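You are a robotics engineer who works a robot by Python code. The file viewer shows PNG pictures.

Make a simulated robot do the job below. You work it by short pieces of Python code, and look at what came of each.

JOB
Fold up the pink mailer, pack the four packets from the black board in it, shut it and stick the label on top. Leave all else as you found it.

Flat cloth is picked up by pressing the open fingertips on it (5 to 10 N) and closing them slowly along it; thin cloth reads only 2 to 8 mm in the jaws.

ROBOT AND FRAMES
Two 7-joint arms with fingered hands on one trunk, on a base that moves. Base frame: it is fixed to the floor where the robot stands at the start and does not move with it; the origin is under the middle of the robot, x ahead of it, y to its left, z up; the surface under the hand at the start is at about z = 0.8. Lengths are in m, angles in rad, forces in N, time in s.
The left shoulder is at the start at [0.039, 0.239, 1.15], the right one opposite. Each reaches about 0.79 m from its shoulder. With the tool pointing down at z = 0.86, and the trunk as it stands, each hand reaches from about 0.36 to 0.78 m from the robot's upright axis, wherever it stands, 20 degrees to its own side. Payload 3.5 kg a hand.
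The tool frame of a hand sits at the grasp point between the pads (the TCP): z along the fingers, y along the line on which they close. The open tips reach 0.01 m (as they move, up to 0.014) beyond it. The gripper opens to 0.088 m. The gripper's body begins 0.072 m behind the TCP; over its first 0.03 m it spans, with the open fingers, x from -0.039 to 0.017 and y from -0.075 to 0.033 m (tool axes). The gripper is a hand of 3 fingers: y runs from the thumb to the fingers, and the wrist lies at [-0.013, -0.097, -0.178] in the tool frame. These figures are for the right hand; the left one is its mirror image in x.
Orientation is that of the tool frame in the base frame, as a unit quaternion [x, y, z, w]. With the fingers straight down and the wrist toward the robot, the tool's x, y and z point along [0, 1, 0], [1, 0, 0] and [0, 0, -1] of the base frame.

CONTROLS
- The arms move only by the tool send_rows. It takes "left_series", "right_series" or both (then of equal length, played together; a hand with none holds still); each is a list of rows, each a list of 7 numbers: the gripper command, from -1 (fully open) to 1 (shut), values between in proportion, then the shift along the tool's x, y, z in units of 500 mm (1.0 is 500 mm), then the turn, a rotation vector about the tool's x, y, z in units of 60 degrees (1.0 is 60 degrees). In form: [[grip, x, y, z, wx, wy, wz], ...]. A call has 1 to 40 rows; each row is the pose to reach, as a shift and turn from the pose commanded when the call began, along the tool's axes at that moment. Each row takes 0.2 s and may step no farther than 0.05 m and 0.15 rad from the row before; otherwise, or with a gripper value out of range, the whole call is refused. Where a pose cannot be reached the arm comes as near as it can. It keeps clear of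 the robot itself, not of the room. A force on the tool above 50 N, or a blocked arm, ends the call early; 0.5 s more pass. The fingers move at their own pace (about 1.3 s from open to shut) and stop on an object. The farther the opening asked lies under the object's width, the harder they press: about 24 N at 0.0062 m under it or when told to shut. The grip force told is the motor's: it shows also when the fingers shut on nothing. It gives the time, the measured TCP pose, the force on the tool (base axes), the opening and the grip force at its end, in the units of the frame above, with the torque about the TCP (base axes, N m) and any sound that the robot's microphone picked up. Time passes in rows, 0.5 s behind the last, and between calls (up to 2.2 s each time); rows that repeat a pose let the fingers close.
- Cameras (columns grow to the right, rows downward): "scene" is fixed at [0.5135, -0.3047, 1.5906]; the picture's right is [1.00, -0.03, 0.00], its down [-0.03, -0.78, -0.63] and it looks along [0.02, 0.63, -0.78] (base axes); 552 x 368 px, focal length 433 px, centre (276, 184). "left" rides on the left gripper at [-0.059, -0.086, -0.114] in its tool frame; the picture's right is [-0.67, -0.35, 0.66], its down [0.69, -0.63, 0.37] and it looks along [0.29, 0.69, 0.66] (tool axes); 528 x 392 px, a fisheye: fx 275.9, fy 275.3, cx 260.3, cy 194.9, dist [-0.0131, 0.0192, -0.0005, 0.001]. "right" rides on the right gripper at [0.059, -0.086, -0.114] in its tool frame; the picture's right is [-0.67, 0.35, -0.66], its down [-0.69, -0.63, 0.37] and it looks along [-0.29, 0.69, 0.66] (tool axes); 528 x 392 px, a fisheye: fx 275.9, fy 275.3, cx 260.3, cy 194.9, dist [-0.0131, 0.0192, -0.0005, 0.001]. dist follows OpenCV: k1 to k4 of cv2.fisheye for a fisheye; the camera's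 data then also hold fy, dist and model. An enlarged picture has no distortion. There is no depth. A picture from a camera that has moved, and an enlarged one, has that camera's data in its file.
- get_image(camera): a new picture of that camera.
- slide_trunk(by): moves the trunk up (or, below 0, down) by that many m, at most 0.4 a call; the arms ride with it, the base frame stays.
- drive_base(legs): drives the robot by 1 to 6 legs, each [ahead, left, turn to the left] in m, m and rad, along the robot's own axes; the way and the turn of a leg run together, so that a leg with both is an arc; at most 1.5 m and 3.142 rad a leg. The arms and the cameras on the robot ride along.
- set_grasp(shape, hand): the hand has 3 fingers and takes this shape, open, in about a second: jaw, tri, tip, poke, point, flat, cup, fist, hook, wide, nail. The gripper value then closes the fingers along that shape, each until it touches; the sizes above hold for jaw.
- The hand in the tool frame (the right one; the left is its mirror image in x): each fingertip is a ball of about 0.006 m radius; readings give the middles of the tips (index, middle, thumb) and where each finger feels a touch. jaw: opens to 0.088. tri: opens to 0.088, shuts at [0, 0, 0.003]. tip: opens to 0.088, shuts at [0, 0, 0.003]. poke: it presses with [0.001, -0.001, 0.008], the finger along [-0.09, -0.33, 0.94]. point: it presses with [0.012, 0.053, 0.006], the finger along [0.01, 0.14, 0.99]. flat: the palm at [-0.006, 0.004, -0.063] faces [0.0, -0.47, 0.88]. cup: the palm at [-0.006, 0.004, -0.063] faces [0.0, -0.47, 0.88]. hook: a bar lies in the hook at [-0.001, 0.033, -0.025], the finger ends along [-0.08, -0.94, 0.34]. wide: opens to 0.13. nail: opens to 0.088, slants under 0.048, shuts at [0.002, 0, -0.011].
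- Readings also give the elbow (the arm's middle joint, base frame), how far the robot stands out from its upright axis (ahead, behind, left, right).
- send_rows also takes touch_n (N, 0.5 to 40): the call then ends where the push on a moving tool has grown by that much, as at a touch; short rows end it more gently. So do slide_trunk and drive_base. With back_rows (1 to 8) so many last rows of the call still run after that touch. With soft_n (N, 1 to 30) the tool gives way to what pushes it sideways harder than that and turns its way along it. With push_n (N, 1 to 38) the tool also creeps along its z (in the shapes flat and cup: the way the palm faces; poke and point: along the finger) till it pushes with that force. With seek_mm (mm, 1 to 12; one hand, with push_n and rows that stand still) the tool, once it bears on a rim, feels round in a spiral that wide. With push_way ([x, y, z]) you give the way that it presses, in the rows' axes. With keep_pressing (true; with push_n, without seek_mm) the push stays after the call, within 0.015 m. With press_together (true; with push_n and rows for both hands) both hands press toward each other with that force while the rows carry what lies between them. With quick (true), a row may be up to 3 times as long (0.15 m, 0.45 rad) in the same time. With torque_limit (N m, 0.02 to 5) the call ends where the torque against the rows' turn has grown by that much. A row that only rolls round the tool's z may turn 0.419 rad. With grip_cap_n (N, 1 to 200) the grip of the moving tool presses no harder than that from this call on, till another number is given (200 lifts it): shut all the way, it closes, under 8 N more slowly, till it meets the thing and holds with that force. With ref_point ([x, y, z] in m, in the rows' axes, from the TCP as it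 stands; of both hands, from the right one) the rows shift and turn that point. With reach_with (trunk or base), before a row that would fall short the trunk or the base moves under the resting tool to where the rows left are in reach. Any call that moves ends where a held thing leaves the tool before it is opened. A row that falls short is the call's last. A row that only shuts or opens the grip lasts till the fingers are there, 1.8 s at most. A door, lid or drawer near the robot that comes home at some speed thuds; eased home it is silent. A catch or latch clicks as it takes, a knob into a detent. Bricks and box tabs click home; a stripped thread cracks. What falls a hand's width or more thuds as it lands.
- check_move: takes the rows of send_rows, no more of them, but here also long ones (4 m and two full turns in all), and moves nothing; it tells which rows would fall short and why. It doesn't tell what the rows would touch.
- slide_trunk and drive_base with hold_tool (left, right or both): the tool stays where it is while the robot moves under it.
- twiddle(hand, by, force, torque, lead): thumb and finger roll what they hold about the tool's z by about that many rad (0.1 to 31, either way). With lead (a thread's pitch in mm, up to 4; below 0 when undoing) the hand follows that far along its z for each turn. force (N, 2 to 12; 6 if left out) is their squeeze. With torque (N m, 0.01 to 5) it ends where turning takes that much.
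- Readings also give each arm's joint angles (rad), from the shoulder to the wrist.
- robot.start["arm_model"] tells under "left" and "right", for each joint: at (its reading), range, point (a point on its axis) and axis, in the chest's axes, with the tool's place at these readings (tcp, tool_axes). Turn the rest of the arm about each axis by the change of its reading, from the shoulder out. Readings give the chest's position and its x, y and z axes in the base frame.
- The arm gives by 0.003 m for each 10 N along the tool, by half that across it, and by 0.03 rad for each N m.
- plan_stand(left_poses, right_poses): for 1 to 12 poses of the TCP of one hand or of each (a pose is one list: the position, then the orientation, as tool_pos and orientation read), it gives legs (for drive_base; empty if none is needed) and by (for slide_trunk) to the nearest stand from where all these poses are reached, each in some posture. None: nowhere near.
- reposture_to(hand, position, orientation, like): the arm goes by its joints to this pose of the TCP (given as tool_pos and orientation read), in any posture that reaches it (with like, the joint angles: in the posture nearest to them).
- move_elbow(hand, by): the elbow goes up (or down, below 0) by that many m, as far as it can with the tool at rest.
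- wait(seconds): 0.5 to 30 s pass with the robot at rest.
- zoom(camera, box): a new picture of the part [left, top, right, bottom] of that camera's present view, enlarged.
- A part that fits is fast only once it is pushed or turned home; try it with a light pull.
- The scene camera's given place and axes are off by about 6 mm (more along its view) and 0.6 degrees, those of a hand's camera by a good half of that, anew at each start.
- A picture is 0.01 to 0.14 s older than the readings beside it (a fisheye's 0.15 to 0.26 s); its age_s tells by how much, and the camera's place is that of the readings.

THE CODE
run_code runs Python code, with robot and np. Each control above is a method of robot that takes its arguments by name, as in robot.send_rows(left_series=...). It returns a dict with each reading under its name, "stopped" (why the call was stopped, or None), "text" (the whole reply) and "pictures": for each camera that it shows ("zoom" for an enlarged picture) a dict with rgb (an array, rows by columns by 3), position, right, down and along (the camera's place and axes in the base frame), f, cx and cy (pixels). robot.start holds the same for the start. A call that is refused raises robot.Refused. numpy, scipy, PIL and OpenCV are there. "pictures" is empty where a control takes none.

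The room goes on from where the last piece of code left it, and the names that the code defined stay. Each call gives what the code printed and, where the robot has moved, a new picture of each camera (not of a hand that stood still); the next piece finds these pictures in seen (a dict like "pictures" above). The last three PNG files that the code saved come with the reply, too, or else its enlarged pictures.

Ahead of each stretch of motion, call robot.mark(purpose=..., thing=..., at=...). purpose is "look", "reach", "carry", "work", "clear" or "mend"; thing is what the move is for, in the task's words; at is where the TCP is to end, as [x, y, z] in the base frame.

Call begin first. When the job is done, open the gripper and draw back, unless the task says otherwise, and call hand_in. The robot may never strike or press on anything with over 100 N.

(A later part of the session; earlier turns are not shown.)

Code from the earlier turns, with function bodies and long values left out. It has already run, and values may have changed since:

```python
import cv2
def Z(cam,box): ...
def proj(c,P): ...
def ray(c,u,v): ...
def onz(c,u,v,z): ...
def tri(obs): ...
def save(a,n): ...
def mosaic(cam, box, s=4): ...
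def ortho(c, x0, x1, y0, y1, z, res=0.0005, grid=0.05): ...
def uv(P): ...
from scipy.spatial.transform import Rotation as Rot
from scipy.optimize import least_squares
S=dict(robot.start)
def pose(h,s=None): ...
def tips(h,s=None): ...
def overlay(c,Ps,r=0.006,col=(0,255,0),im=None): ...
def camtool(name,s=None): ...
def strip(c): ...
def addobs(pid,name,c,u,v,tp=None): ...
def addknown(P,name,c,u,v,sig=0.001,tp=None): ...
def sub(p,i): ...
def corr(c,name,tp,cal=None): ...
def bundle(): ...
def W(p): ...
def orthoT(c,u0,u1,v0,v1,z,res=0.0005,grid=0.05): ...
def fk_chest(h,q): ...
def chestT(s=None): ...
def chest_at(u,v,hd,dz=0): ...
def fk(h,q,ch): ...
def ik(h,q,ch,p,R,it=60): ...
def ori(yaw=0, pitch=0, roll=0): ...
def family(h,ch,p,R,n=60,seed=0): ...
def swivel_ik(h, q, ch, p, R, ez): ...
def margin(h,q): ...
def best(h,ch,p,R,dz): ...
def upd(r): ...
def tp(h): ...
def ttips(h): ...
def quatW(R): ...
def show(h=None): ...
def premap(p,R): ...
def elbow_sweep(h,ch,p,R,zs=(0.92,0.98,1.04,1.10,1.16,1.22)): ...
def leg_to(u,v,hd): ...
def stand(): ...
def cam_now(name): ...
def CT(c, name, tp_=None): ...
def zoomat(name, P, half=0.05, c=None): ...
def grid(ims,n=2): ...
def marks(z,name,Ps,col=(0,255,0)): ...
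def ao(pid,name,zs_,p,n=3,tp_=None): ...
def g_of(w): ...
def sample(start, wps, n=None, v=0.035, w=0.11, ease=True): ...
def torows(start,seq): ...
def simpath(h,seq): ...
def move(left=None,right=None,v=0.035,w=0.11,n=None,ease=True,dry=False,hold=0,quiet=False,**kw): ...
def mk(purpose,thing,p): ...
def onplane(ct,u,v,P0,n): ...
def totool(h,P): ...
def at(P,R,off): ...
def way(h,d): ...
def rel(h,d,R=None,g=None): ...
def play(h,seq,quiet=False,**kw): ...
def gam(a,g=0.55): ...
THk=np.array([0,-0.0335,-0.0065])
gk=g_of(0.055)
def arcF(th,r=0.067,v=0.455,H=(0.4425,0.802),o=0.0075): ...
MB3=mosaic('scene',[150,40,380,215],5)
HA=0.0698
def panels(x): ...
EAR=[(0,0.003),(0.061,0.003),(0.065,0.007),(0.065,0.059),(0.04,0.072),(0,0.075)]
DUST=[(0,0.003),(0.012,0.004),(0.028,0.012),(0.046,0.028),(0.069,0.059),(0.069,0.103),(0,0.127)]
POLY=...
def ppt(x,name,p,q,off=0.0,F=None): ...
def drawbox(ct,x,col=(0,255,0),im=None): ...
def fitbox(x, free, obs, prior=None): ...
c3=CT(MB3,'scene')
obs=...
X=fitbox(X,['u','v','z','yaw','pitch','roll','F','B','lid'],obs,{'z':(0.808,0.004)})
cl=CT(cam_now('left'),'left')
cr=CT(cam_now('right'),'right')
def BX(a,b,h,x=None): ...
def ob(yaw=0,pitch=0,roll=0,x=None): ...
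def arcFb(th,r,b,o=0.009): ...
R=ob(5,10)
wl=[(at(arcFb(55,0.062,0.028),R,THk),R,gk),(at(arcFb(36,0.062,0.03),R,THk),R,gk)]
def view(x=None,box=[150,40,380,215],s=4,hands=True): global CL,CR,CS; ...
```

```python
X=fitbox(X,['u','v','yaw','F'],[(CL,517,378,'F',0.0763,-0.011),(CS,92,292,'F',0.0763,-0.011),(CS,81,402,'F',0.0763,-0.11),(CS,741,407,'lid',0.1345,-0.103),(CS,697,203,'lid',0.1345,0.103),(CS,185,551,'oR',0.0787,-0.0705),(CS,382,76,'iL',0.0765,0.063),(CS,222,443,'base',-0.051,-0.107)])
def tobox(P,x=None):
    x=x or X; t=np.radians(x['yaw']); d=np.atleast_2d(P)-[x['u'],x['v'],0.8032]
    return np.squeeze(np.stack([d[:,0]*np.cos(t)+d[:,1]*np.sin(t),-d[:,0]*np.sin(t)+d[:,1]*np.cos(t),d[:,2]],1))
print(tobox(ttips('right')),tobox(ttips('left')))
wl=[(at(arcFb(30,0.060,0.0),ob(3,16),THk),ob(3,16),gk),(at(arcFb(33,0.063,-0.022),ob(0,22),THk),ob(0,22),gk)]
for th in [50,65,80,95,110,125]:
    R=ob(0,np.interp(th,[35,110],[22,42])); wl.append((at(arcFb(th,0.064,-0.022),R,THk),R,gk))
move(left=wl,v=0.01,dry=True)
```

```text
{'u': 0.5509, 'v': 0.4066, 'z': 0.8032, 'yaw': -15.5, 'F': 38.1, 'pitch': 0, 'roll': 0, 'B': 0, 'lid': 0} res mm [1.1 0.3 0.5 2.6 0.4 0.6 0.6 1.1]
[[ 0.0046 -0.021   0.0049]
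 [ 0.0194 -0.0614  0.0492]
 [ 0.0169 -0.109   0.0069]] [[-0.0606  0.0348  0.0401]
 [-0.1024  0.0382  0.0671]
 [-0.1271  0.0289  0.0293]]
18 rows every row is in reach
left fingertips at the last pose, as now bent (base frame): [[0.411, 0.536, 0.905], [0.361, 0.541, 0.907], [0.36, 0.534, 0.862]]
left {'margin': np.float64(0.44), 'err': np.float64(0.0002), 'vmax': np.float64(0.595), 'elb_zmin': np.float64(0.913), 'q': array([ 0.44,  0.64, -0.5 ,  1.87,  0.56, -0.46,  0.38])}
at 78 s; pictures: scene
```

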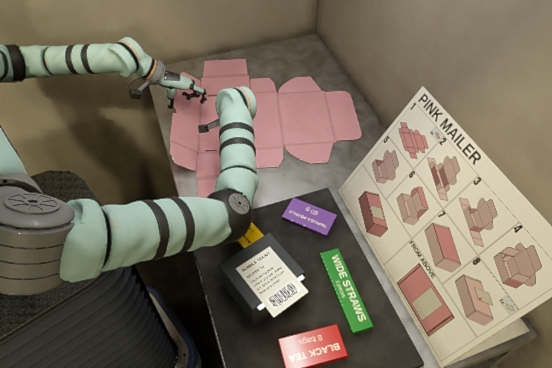

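```python
mk('work','pink mailer',tp('right')[0])
r=upd(robot.send_rows(right_series=[[-1,0,0,0,0,0,0]]*4,push_n=18,keep_pressing=True)); show('right'); print(S.get('right_touch'),S['right_fingertips'],tobox(ttips('right')))
if S['right_force'][2]>12 and tp('right')[0][2]>0.80:
    mk('work','front wall of the pink mailer',wl[-1][0])
    r=move(left=wl,v=0.01,hold=3); print(tobox(ttips('left')),tobox(ttips('right')))
    X['F']=125; view()
```

```text
right p [0.5457 0.3464 0.8106] y [0.138 0.99  0.018] z [-0.002  0.019 -1.   ] F [-0.3 -0.4 19.4] w 0.0718 gf 0.0 elb [ 0.444 -0.025  0.993] q [ 1.1   0.32 -0.92  1.24  1.34 -1.12  0.14]
t 79.5 stopped None chest z 1.1494
[[0.0029, 0.0443, 0.0096], None, [0.0005, -0.0514, 0.0065]] [[-0.0004, 0.0394, 0.0044], [-0.0083, -0.0023, -0.0405], [0.0045, -0.0465, 0.0012]] [[ 0.0062 -0.0202  0.0037]
 [ 0.0199 -0.0613  0.0478]
 [ 0.0127 -0.106   0.0054]]
18 rows
left p [0.5336 0.3889 0.8801] y [ 0.712 -0.195  0.674] z [ 0.651 -0.176 -0.739] F [-2.8  0.3  2.2] w 0.0555 gf 0.0 elb [0.081 0.54  0.912] q [ 0.44  0.63 -0.49  1.88  0.55 -0.47  0.39]
t 84.5 stopped None chest z 1.1478
   ['left_mean force: [-3.08, -0.15, -0.12]', 'left_touch: [-, -, [0.0046, -0.0312, -0.0003]]', 'right_mean force: [1.04, -1.27, 18.24]', 'right_still pressing with: 18', 'right_touch: [[0.0034, 0.0448, 0.0094], -, [0.0012, -0.0497, 0.0071]]', "left joints allow a turn about the tool's z of: [4.712, -0.698]"]
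[[ 0.0082 -0.0218  0.1039]
 [-0.0412 -0.0147  0.1042]
 [-0.0417 -0.0219  0.0586]] [[ 0.0064 -0.0207  0.0037]
 [ 0.0199 -0.0618  0.0478]
 [ 0.0114 -0.1066  0.0056]]
at 89 s; pictures: scene, left, a.png, b.png
```

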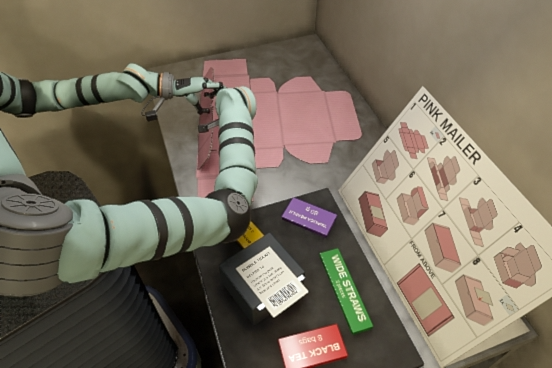

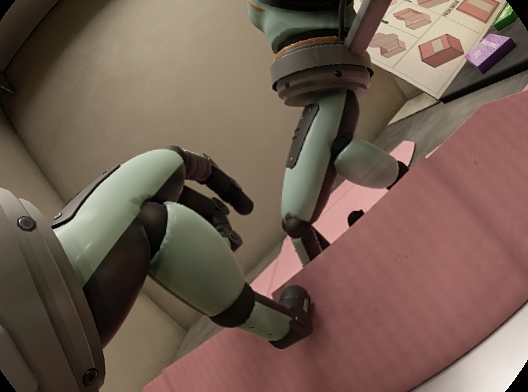

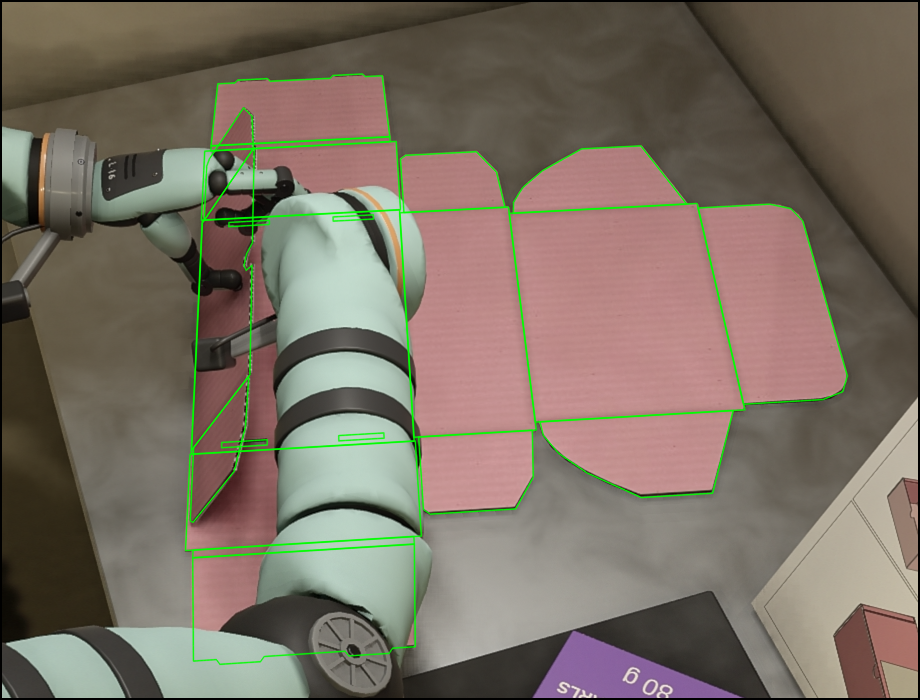

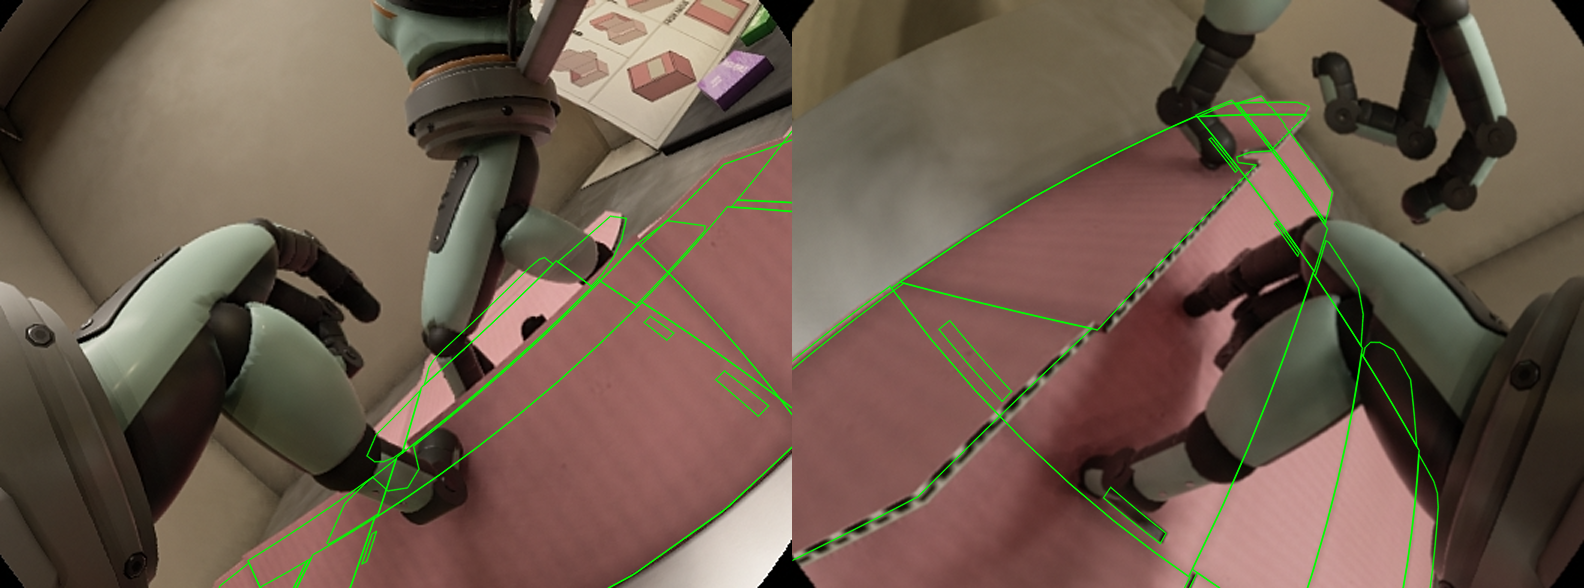

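```python
wl=[]
for th in [110,95,80]:
    R=ob(0,np.interp(th,[80,125],[32,42])); wl.append((at(arcFb(th,0.064,-0.024),R,THk),R,gk))
mk('clear','front wall of the pink mailer',wl[-1][0])
r=move(left=wl,v=0.015,hold=1)
X['F']=93; view()
```

```text
5 rows
left p [0.49   0.3988 0.8762] y [ 0.82  -0.225  0.526] z [ 0.507 -0.142 -0.85 ] F [-0.9  0.8 -0.5] w 0.0551 gf 0.0 elb [0.063 0.566 0.932] q [ 0.41  0.76 -0.49  2.04  0.7  -0.73  0.52]
t 90.9 stopped None chest z 1.1478
   ['left_touch: [-, -, [-0.0026, -0.0291, -0.0049]]', 'right_still pressing with: 18', 'right_touch: [[0.0028, 0.0446, 0.009], -, [0.0015, -0.0504, 0.0067]]', "left joints allow a turn about the tool's z of: [0.524, -1.222]"]
at 95 s; pictures: scene, left, a.png, b.png
```

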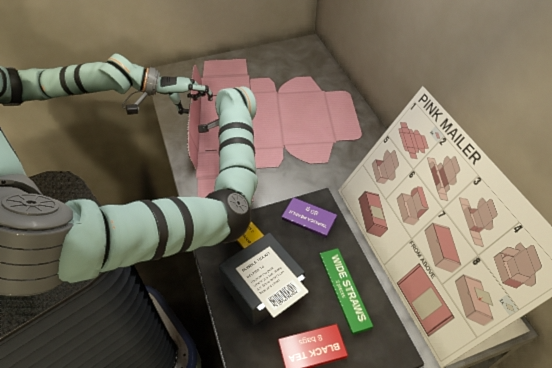

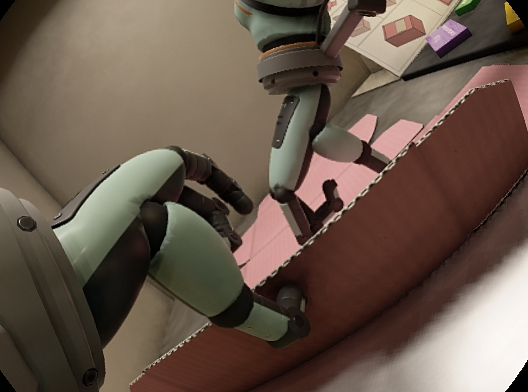

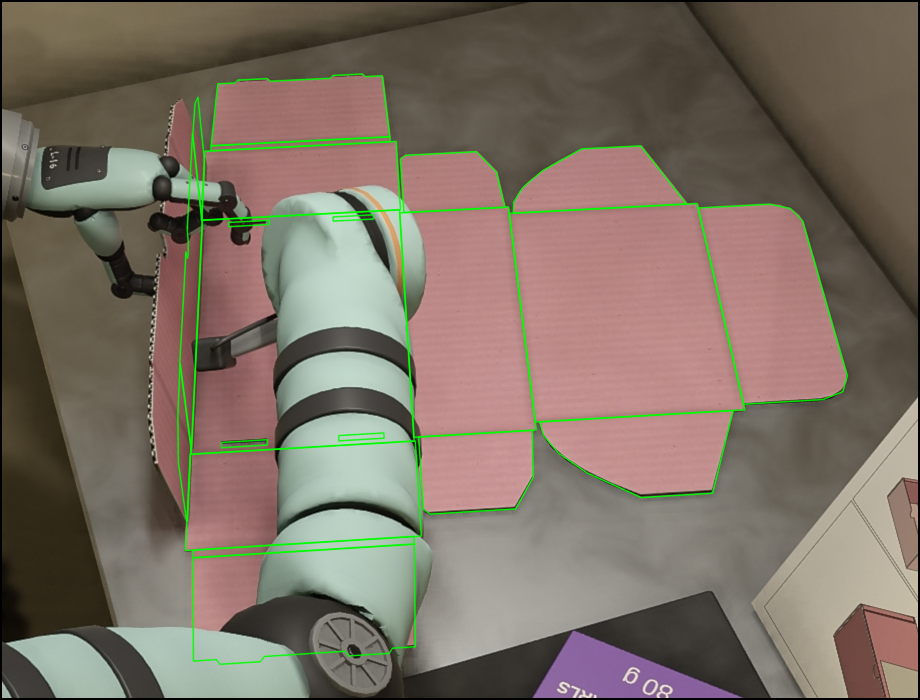

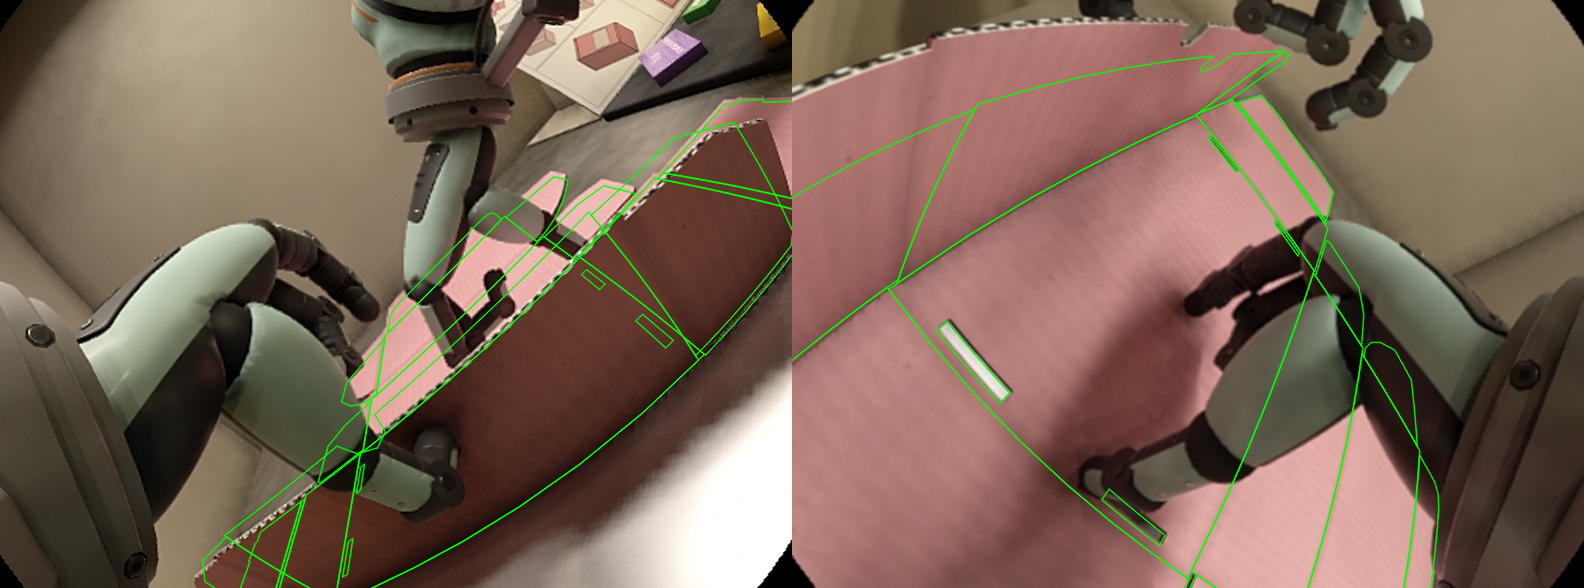

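```python
X=fitbox(X,['F'],[(CR,932-792,47,'F',0.0763,-0.11),(CR,1183-792,33,'F',0.0763,-0.011),(CS,156,462,'eFR',0.065,0.059),(CS,182,100,'eFL',0.065,0.059)])
r=upd(robot.wait(seconds=2)); print(r['text'])
```

```text
{'u': 0.5509, 'v': 0.4066, 'z': 0.8032, 'yaw': -15.5, 'F': 82.0, 'pitch': 0, 'roll': 0, 'B': 0, 'lid': 0} res mm [0.3 2.2 1.5 1.3]
time: 98.9
left_tool_pos: [0.3433, 0.5297, 0.8762]
left_orientation: [0.665, 0.695, 0.197, 0.19]
left_force: [-1.0, 1.1, 0.1]
left_mean force: [-0.73, -0.01, -0.15]
left_moment: [0.0, 0.01, 0.0]
left_grip_width: 0.0556
left_gripper_force: 0.0
left_shape: nail
left_fingertips: [[-0.0002, 0.0331, -0.0063], [0.0071, -0.0032, -0.0398], [-0.0018, -0.0337, -0.0076]]
left_touch: [-, -, [-0.0018, -0.0289, -0.0052]]
left_joint angles: [0.412, 0.764, -0.49, 2.039, 0.698, -0.73, 0.515]
left_elbow: [-0.1182, 0.5576, 0.9319]
right_tool_pos: [0.4127, 0.4975, 0.8106]
right_orientation: [-0.086, 0.996, 0.01, -0.003]
right_force: [1.2, 0.4, 19.4]
right_mean force: [0.61, 0.02, 18.21]
right_still pressing with: 18
right_moment: [0.06, 0.1, 0.0]
right_grip_width: 0.0708
right_gripper_force: 0.1
right_shape: nail
right_fingertips: [[-0.0002, 0.0398, 0.0038], [-0.0083, -0.0023, -0.0405], [0.0055, -0.0469, 0.0012]]
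right_touch: [[0.0031, 0.0437, 0.0091], -, [0.0008, -0.0505, 0.0072]]
right_joint angles: [1.103, 0.319, -0.92, 1.236, 1.342, -1.115, 0.14]
right_elbow: [0.4307, 0.1124, 0.9929]
trunk travel left (down, up): [-0.225, 0.229]
robot x, y, heading: [0.013, 0.1194, 0.651]
stands out: [0.581, 0.264, 0.506, 0.33]
chest position: [0.0244, 0.1254, 1.1478]
chest axes: [[0.7856, 0.6027, -0.1402], [-0.6088, 0.7934, -0.0007], [0.1109, 0.0859, 0.9901]]
at 99 s; pictures: scene
```

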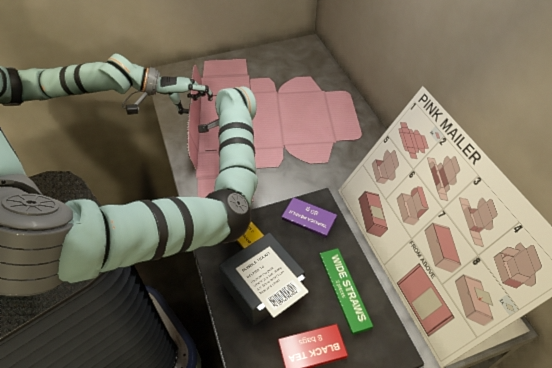

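```python
PN=np.array([0.0,0.0,-0.011])
def wallF(th,r,b,x=None,o=0.0015):
    t=np.radians(th); return BX(-HA-r*np.cos(t)-o*np.sin(t),b,r*np.sin(t)-o*np.cos(t),x)
Xn=dict(X); Xn['u']-=0.05; Xn['v']-=0.008; Xn['yaw']=-14
def rev(tb,x,b=-0.026,r=0.065,F=None):
    F=np.interp(tb,[0,80],[72,50]) if F is None else F
    t=np.radians(tb); w=np.radians(tb+F)
    a=HA-2*HA*np.cos(t)-r*np.cos(w); h=2*HA*np.sin(t)+r*np.sin(w)
    R=ob(0,90-(tb+F)+np.interp(tb,[0,80],[0,10]),0,x); return (at(BX(a,b,h,x),R,PN),R,1.0)
R=ob(0,16); w0=[(at(wallF(74,0.065,-0.026),R,PN),R,1.0)]
move(left=w0+[rev(t,Xn) for t in range(0,81,10)],v=0.02,dry=True)
Rh=ob(90,0,25,Xn); TWO=np.array([0,0,0.0015])
print(Rh[:,2])
move(right=[rel('right',[0,0,0.02]),(at(BX(HA+0.035,-0.055,0.006,Xn),Rh,TWO),Rh,-1)],dry=True)
```

```text
18 rows every row is in reach
left fingertips at the last pose, as now bent (base frame): [[0.47, 0.516, 0.969], [0.456, 0.522, 1.016], [0.413, 0.51, 1.003]]
left {'margin': np.float64(0.25), 'err': np.float64(0.0001), 'vmax': np.float64(0.6), 'elb_zmin': np.float64(0.938), 'q': array([ 1.53,  0.43, -0.88,  1.  ,  1.92, -2.07,  0.91])}
[-0.4101  0.1022 -0.9063]
6 rows every row is in reach
right fingertips at the last pose, as now bent (base frame): [[0.459, 0.525, 0.799], [0.487, 0.484, 0.836], [0.461, 0.438, 0.805]]
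right {'margin': np.float64(0.61), 'err': np.float64(0.0001), 'vmax': np.float64(0.245), 'elb_zmin': np.float64(1.0), 'q': array([ 1.2 ,  0.23, -0.71,  0.65,  1.9 , -1.3 , -0.19])}
at 102 s; pictures: scene
```

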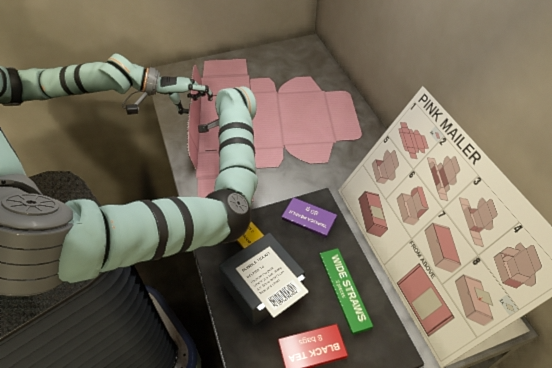

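```python
mk('reach','front wall of the pink mailer',w0[0][0])
r=move(left=w0,n=5,ease=False,hold=2,grip_cap_n=15); print(S['left_fingertips'],tobox(ttips('left')))
z=zoomat('left',ttips('left')[2],0.04); save(z['rgb'],'c.png')
```

```text
5 rows
left p [0.4627 0.4061 0.8539] y [ 0.923 -0.263  0.28 ] z [ 0.271 -0.071 -0.96 ] F [-1.   0.4  0.6] w 0.0 gf 12.1 elb [0.076 0.586 0.96 ] q [ 0.5   0.85 -0.56  2.07  0.91 -1.04  0.64]
t 105.0 stopped None chest z 1.1477
   ['left_mean force: [0.0, -0.08, 0.06]', 'left_touch: [[-0.0031, -0.0023, -0.01], [0.0084, -0.0014, -0.0245], [-0.0017, -0.0058, -0.0108]]', 'right_mean force: [0.71, 0.38, 18.05]', 'right_still pressing with: 18', 'right_touch: [[0.0033, 0.0437, 0.009], -, [0.0006, -0.0514, 0.007]]', "left joints allow a turn about the tool's z of: [4.538, -1.571]"]
[[-0.0026, 0.0031, -0.0104], [0.0071, -0.0032, -0.0398], [-0.0023, -0.0107, -0.0111]] [[-0.0848 -0.0267  0.0615]
 [-0.099  -0.0171  0.0881]
 [-0.0982 -0.0263  0.0583]]
at 106 s; pictures: scene, left, c.png
```

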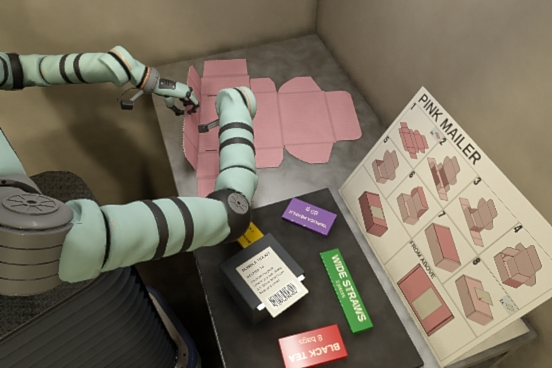

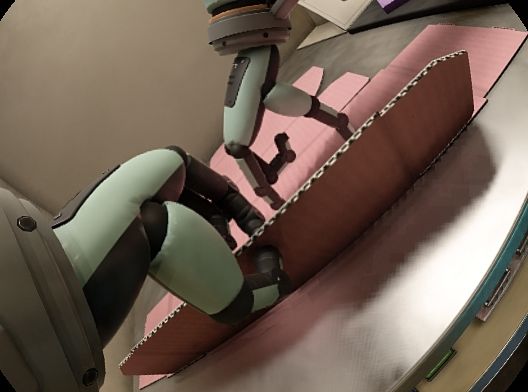

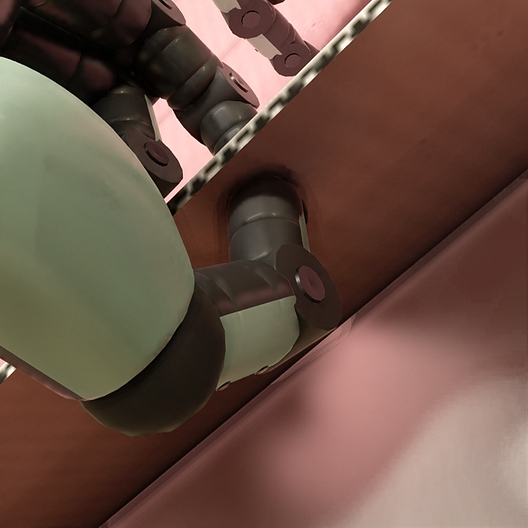

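```python
PN=np.array([-0.0025,-0.004,-0.0108])
p,R=tp('left')
mk('carry','pink mailer',p+[-0.05,-0.008,0])
r=move(right=[rel('right',[0,0,0.016])],v=0.01,quiet=True)
r=move(left=[(p+[-0.05,-0.008,0.0005],R,1.0)],right=[(at(BX(HA+0.035,-0.055,0.018,Xn),Rh,TWO),Rh,-1)],v=0.01,w=0.08)
Xn['F']=70.5; view(Xn)
```

```text
7 rows
left p [0.4127 0.3955 0.8559] y [ 0.923 -0.264  0.28 ] z [ 0.27  -0.073 -0.96 ] F [-0.3  0.5 -0.3] w 0.0 gf 15.5 elb [0.031 0.591 0.959] q [ 0.36  0.91 -0.52  2.26  0.85 -1.07  0.72]
right p [0.5877 0.3205 0.8226] y [ 0.244  0.97  -0.004] z [-0.41   0.1   -0.907] F [-0.2 -0.   0.3] w 0.0801 gf 0.0 elb [ 0.449 -0.002  1.015] q [ 1.18  0.26 -0.71  0.77  1.88 -1.31 -0.1 ]
t 110.7 stopped None chest z 1.147
   ['left_touch: [[-0.0017, -0.0026, -0.0062], -, [-0.0011, -0.0062, -0.0093]]', "left joints allow a turn about the tool's z of: [4.712, -1.571]", "right joints allow a turn about the tool's z of: [1.745, -0.175]"]
at 115 s; pictures: scene, right, left, a.png, b.png
```

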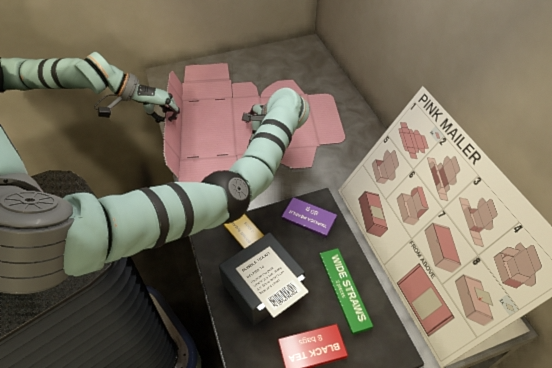

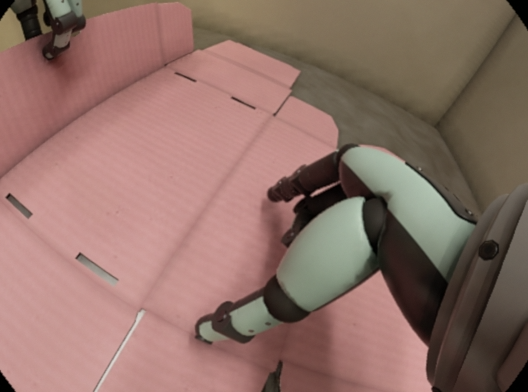

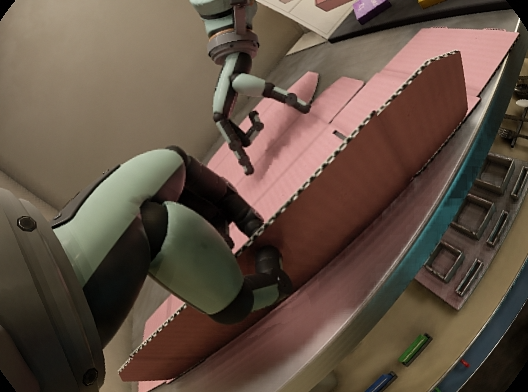

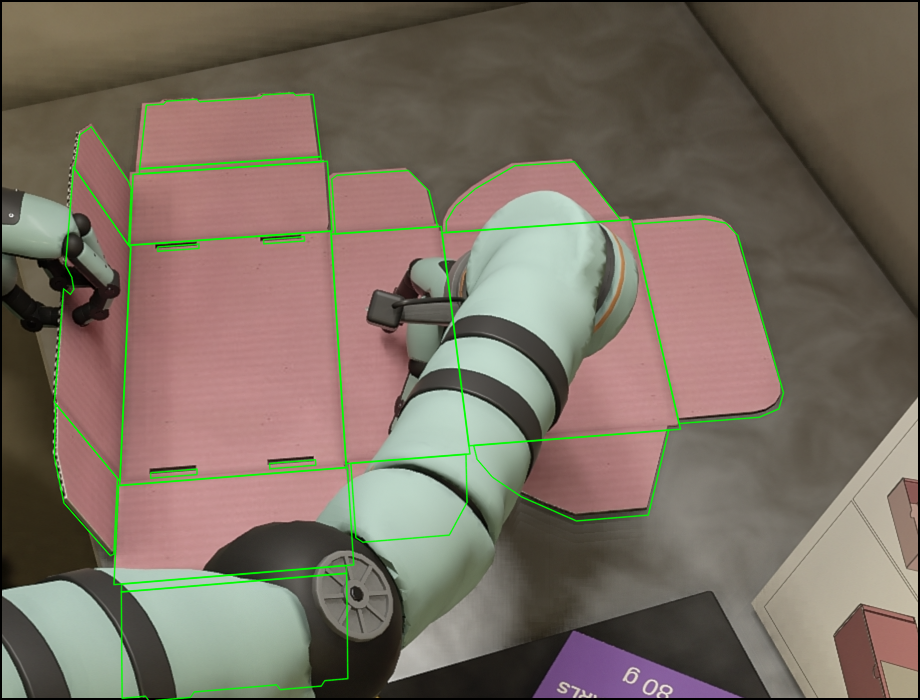

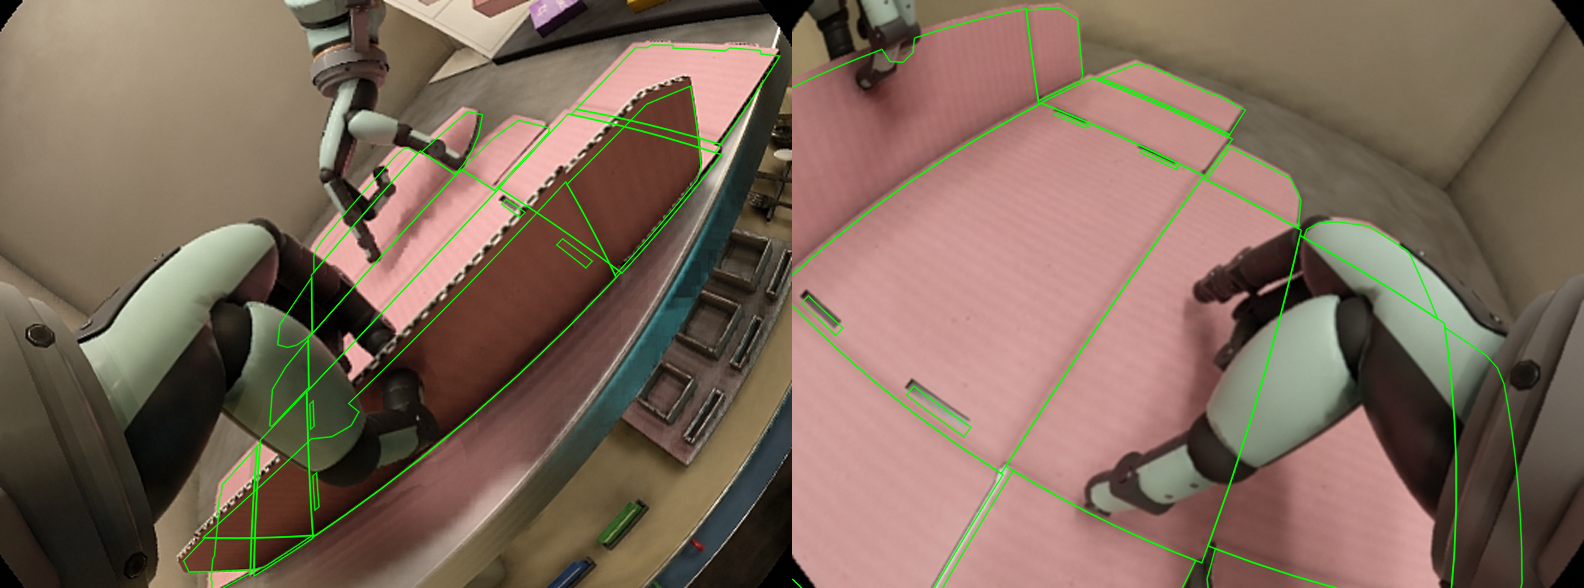

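```python
X=dict(Xn); X['v']+=0.001
mk('work','back wall of the pink mailer',at(BX(HA+0.035,-0.053,0.006),Rh,TWO))
r=move(right=[(at(BX(HA+0.035,-0.053,0.002),Rh,TWO),Rh,-1)],v=0.004,ease=False,touch_n=3,quiet=True)
r=upd(robot.send_rows(right_series=[[-1,0,0,0,0,0,0]]*4,push_n=15,push_way=way('right',[0,0,-1]),keep_pressing=True)); show('right'); print(S.get('right_touch'),tobox(ttips('right')))
p,R=tp('left'); print('pinch',tobox(p+R@PN), tobox(rev(0,X,F=70.5)[0]+rev(0,X,F=70.5)[1]@PN))
def rev(tb,x,b=-0.027,r=0.064,F=None):
    F=np.interp(tb,[0,80],[70.5,52]) if F is None else F
    t=np.radians(tb); w=np.radians(tb+F)
    a=HA-2*HA*np.cos(t)-r*np.cos(w); h=2*HA*np.sin(t)+r*np.sin(w)
    R=ob(0,90-(tb+F)+np.interp(tb,[0,80],[-3,6]),0,x); return (at(BX(a,b,h,x),R,PN),R,1.0)
if S['right_force'][2]>10:
    wl=[rev(t,X) for t in (10,20,30,40)]
    mk('work','back wall of the pink mailer',wl[-1][0])
    r=move(left=wl,v=0.012,hold=2); print(S['left_fingertips'])
    t=np.radians(40); Xr=dict(X,pitch=40,B=40,F=61,z=0.8032+HA*np.sin(t)); Xr['u'],Xr['v']=BX(HA-HA*np.cos(t),0,0)[:2]
    view(Xr)
```

```text
right p [0.5919 0.3235 0.8085] y [ 0.24   0.971 -0.003] z [-0.41   0.099 -0.907] F [ 1.1 -0.5 14.3] w 0.0794 gf 0.0 elb [0.446 0.014 1.019] q [ 1.21  0.21 -0.68  0.62  1.89 -1.31 -0.2 ]
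t 118.5 stopped None chest z 1.1483
[[-0.002, 0.0526, 0.005], None, [-0.0024, -0.0565, 0.0066]] [[ 0.1051 -0.0013  0.0027]
 [ 0.1313 -0.0539  0.0385]
 [ 0.1043 -0.1027  0.0063]]
pinch [-0.092  -0.0279  0.062 ] [-0.0915 -0.026   0.0613]
11 rows
left p [0.4742 0.3815 0.9434] y [ 0.956 -0.238 -0.169] z [-0.163  0.044 -0.986] F [-0.8 -1.3 -1.7] w 0.0 gf 15.2 elb [0.203 0.585 1.053] q [ 1.08  0.84 -0.74  1.94  1.62 -1.78  1.09]
t 122.5 stopped None chest z 1.1477
   ['left_mean force: [-0.42, 0.45, -2.52]', 'left_touch: [[-0.0016, -0.0018, -0.0083], -, [0.0001, -0.0055, -0.0062]]', 'right_mean force: [-2.51, -2.71, 15.54]', 'right_still pressing with: 15', 'right_touch: [[-0.0029, 0.0525, 0.0048], -, [-0.0026, -0.0537, 0.0055]]', "left joints allow a turn about the tool's z of: [1.745, -2.094]"]
[[-0.0034, 0.0016, -0.0101], [0.0074, -0.0028, -0.0489], [-0.0021, -0.0106, -0.0111]]
at 126 s; pictures: scene, right, left, a.png, b.png
```

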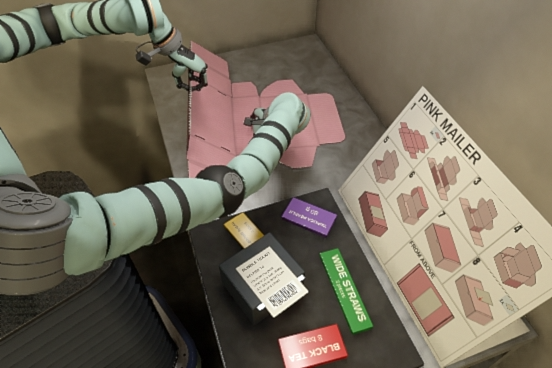

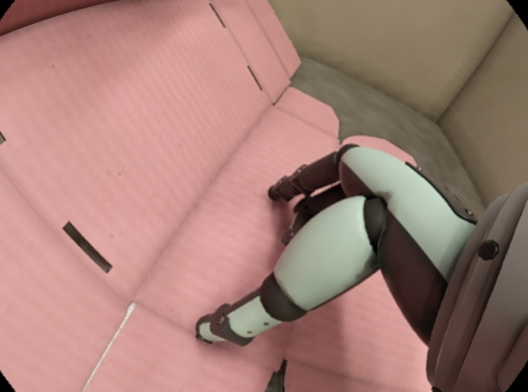

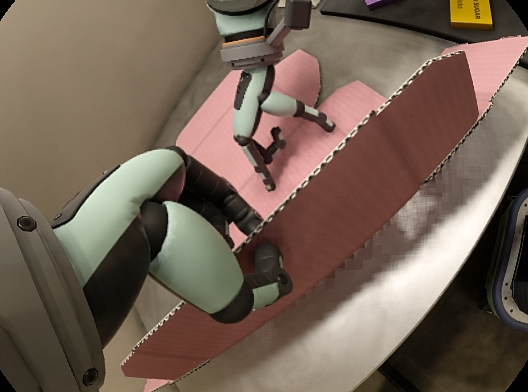

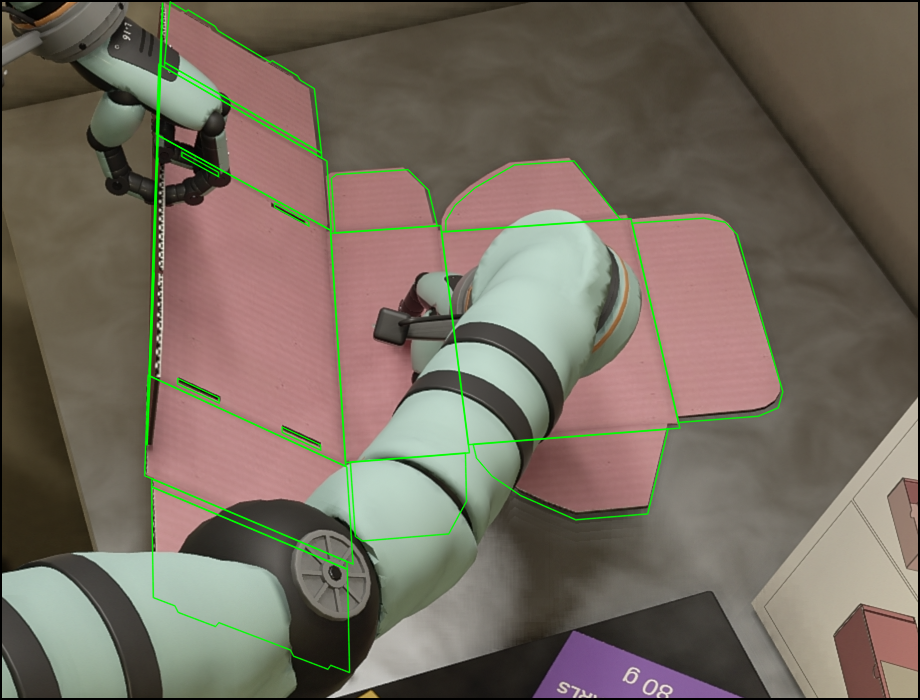

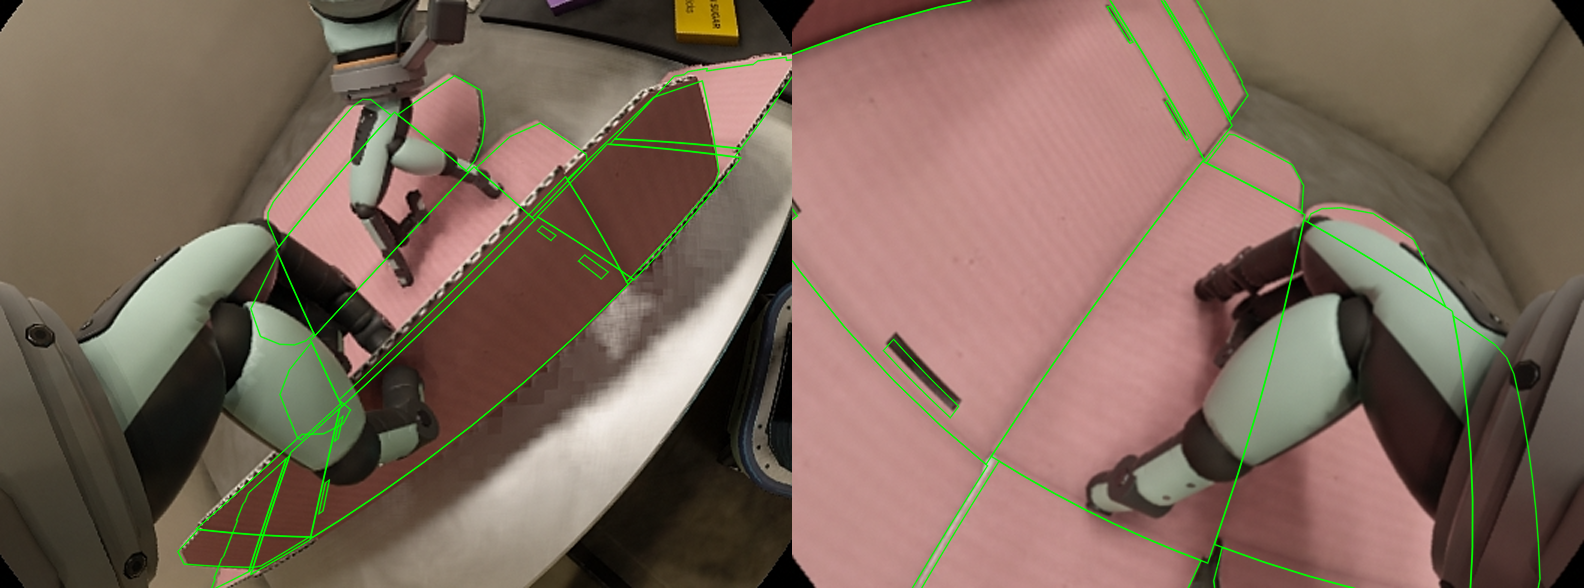

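```python
wl=[rev(t,X) for t in (50,60,70,82)]
mk('work','back wall of the pink mailer',wl[-1][0])
r=move(left=wl,v=0.014,hold=2); print(S['left_fingertips'])
def revX(tb,F):
    t=np.radians(tb); Xr=dict(X,pitch=tb,B=tb,F=F,z=0.8032+HA*np.sin(t)); Xr['u'],Xr['v']=BX(HA-HA*np.cos(t),0,0)[:2]; return Xr
view(revX(82,52),box=[150,10,380,215])
```

```text
10 rows
left p [0.5845 0.3553 0.978 ] y [ 0.761 -0.19  -0.62 ] z [-0.602  0.15  -0.784] F [-0.9  5.7 -3.2] w 0.0 gf 14.9 elb [0.338 0.411 1.152] q [ 1.66  0.28 -0.94  0.62  2.   -2.14  0.78]
t 129.2 stopped None chest z 1.1482
   ['left_mean force: [-1.78, 5.6, -3.34]', 'left_touch: [[-0.0017, -0.002, -0.0085], -, [0.0008, -0.0042, -0.0073]]', 'right_mean force: [-0.96, -3.25, 15.24]', 'right_still pressing with: 15', 'right_touch: [[-0.0031, 0.0513, 0.0046], -, [-0.0024, -0.0542, 0.0049]]', "left joints allow a turn about the tool's z of: [0.175, -1.047]"]
[[-0.0034, 0.0016, -0.0101], [0.0074, -0.0028, -0.0489], [-0.0017, -0.01, -0.0107]]
at 133 s; pictures: scene, left, a.png, b.png
```

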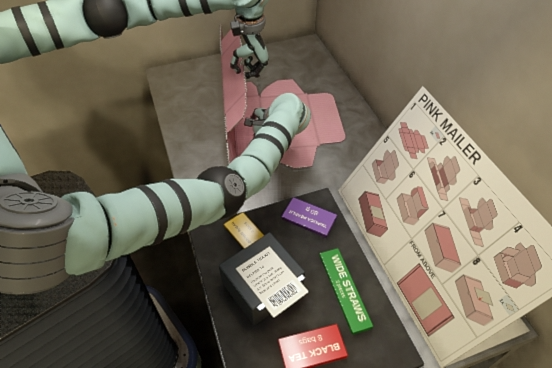

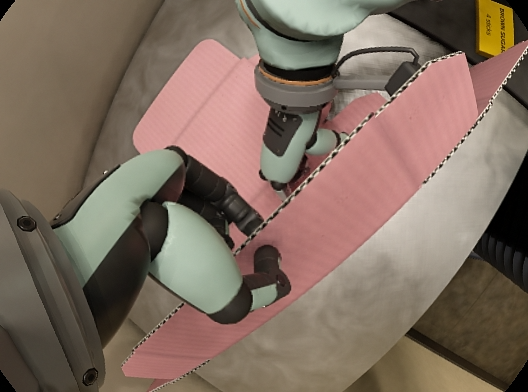

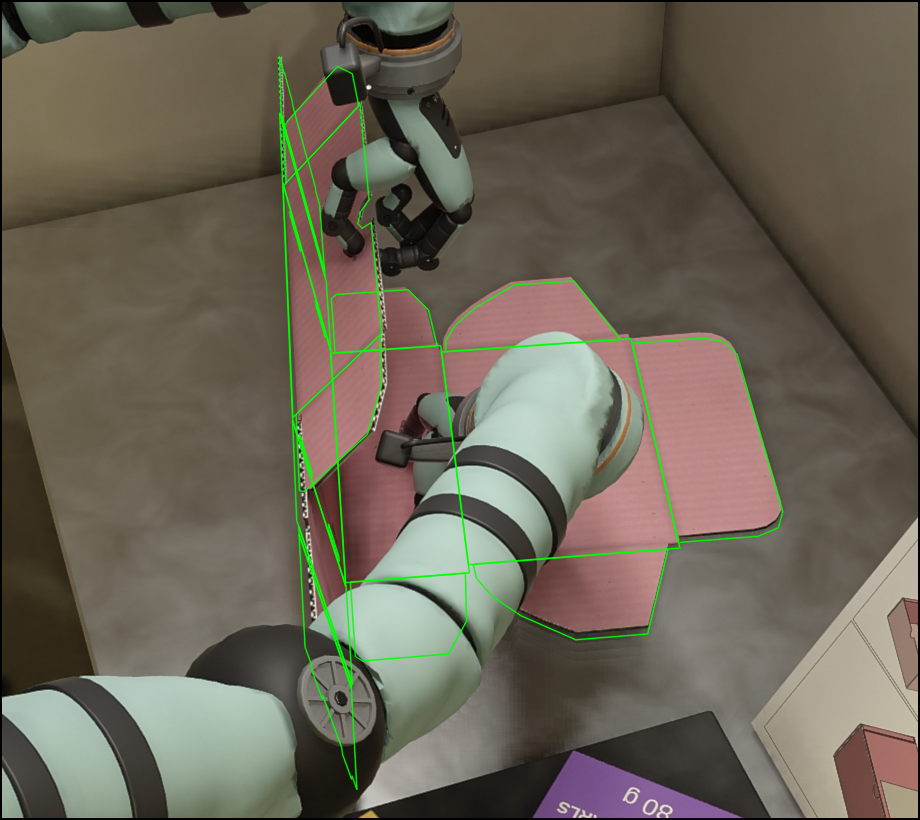

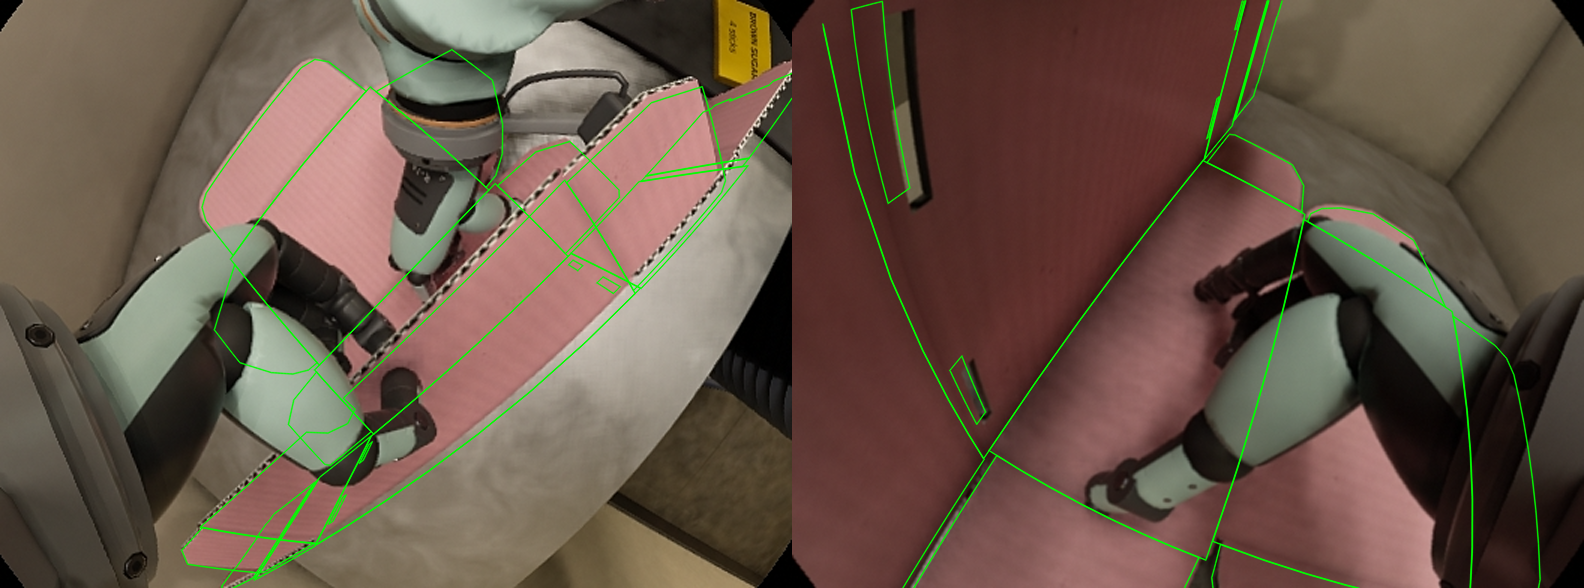

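```python
wl=[rev(t,X) for t in (70,60,48)]
mk('work','pink mailer',wl[-1][0])
r=move(left=wl,v=0.02,hold=1)
Rv=ob(90,0,0)
wr=[rel('right',[0,0,0.02]),(at(BX(HA+0.02,-0.06,0.085),Rv,TWO),Rv,-1)]
mk('clear','back wall of the pink mailer',wr[-1][0])
r=move(right=wr,v=0.025)
wl=[rev(t,X) for t in (36,24,12,0.5)]
wr=[(at(BX(0.036,-0.07,0.075),Rv,TWO),Rv,-1),(at(BX(0.036,-0.073,0.07),Rv,TWO),Rv,-1)]
mk('carry','pink mailer',wl[-1][0])
r=move(left=wl,right=wr,v=0.016)
X.update(B=44,F=70.5); view()
```

```text
6 rows
left p [0.4915 0.376  0.956 ] y [ 0.938 -0.234 -0.255] z [-0.248  0.062 -0.967] F [-0.1 -0.1 -1. ] w 0.0 gf 15.1 elb [0.232 0.573 1.073] q [ 1.2   0.79 -0.79  1.8   1.74 -1.87  1.11]
t 135.8 stopped None chest z 1.1482
   ['left_touch: [[-0.0008, -0.0021, -0.0082], -, [0.0012, -0.006, -0.0069]]', 'right_still pressing with: 15', 'right_touch: [[-0.0011, 0.0509, 0.0048], -, [-0.0029, -0.053, 0.0049]]', "left joints allow a turn about the tool's z of: [1.571, -2.094]"]
6 rows
right p [0.5729 0.3211 0.8842] y [0.244 0.97  0.01 ] z [ 0.003  0.01  -1.   ] F [ 0.6  1.  -0.7] w 0.0825 gf 0.0 elb [ 0.467 -0.048  1.028] q [ 1.19  0.46 -0.88  1.41  1.42 -1.28  0.38]
t 137.8 stopped None chest z 1.1468
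   ['left_touch: [[-0.0012, -0.0035, -0.0079], -, [-0.0001, -0.0058, -0.0077]]', "right joints allow a turn about the tool's z of: [1.222, -1.047]"]
10 rows
left p [0.4124 0.3951 0.8563] y [ 0.932 -0.231  0.28 ] z [ 0.273 -0.063 -0.96 ] F [ 0.4  1.  -1. ] w 0.0 gf 14.9 elb [0.034 0.588 0.956] q [ 0.36  0.9  -0.53  2.27  0.81 -1.11  0.78]
right p [0.5181 0.3189 0.8749] y [ 0.238  0.971 -0.008] z [-0.006 -0.007 -1.   ] F [-0.6  0.5  0.2] w 0.0825 gf 0.0 elb [ 0.465 -0.061  1.018] q [ 1.14  0.47 -0.94  1.6   1.33 -1.33  0.58]
t 141.0 stopped None chest z 1.1487
   ['left_touch: [[-0.0014, -0.0033, -0.0075], -, [-0.0011, -0.0061, -0.0095]]', "left joints allow a turn about the tool's z of: [4.887, -1.396]", "right joints allow a turn about the tool's z of: [1.745, -1.571]"]
at 141 s; pictures: scene, right, left, a.png, b.png
```

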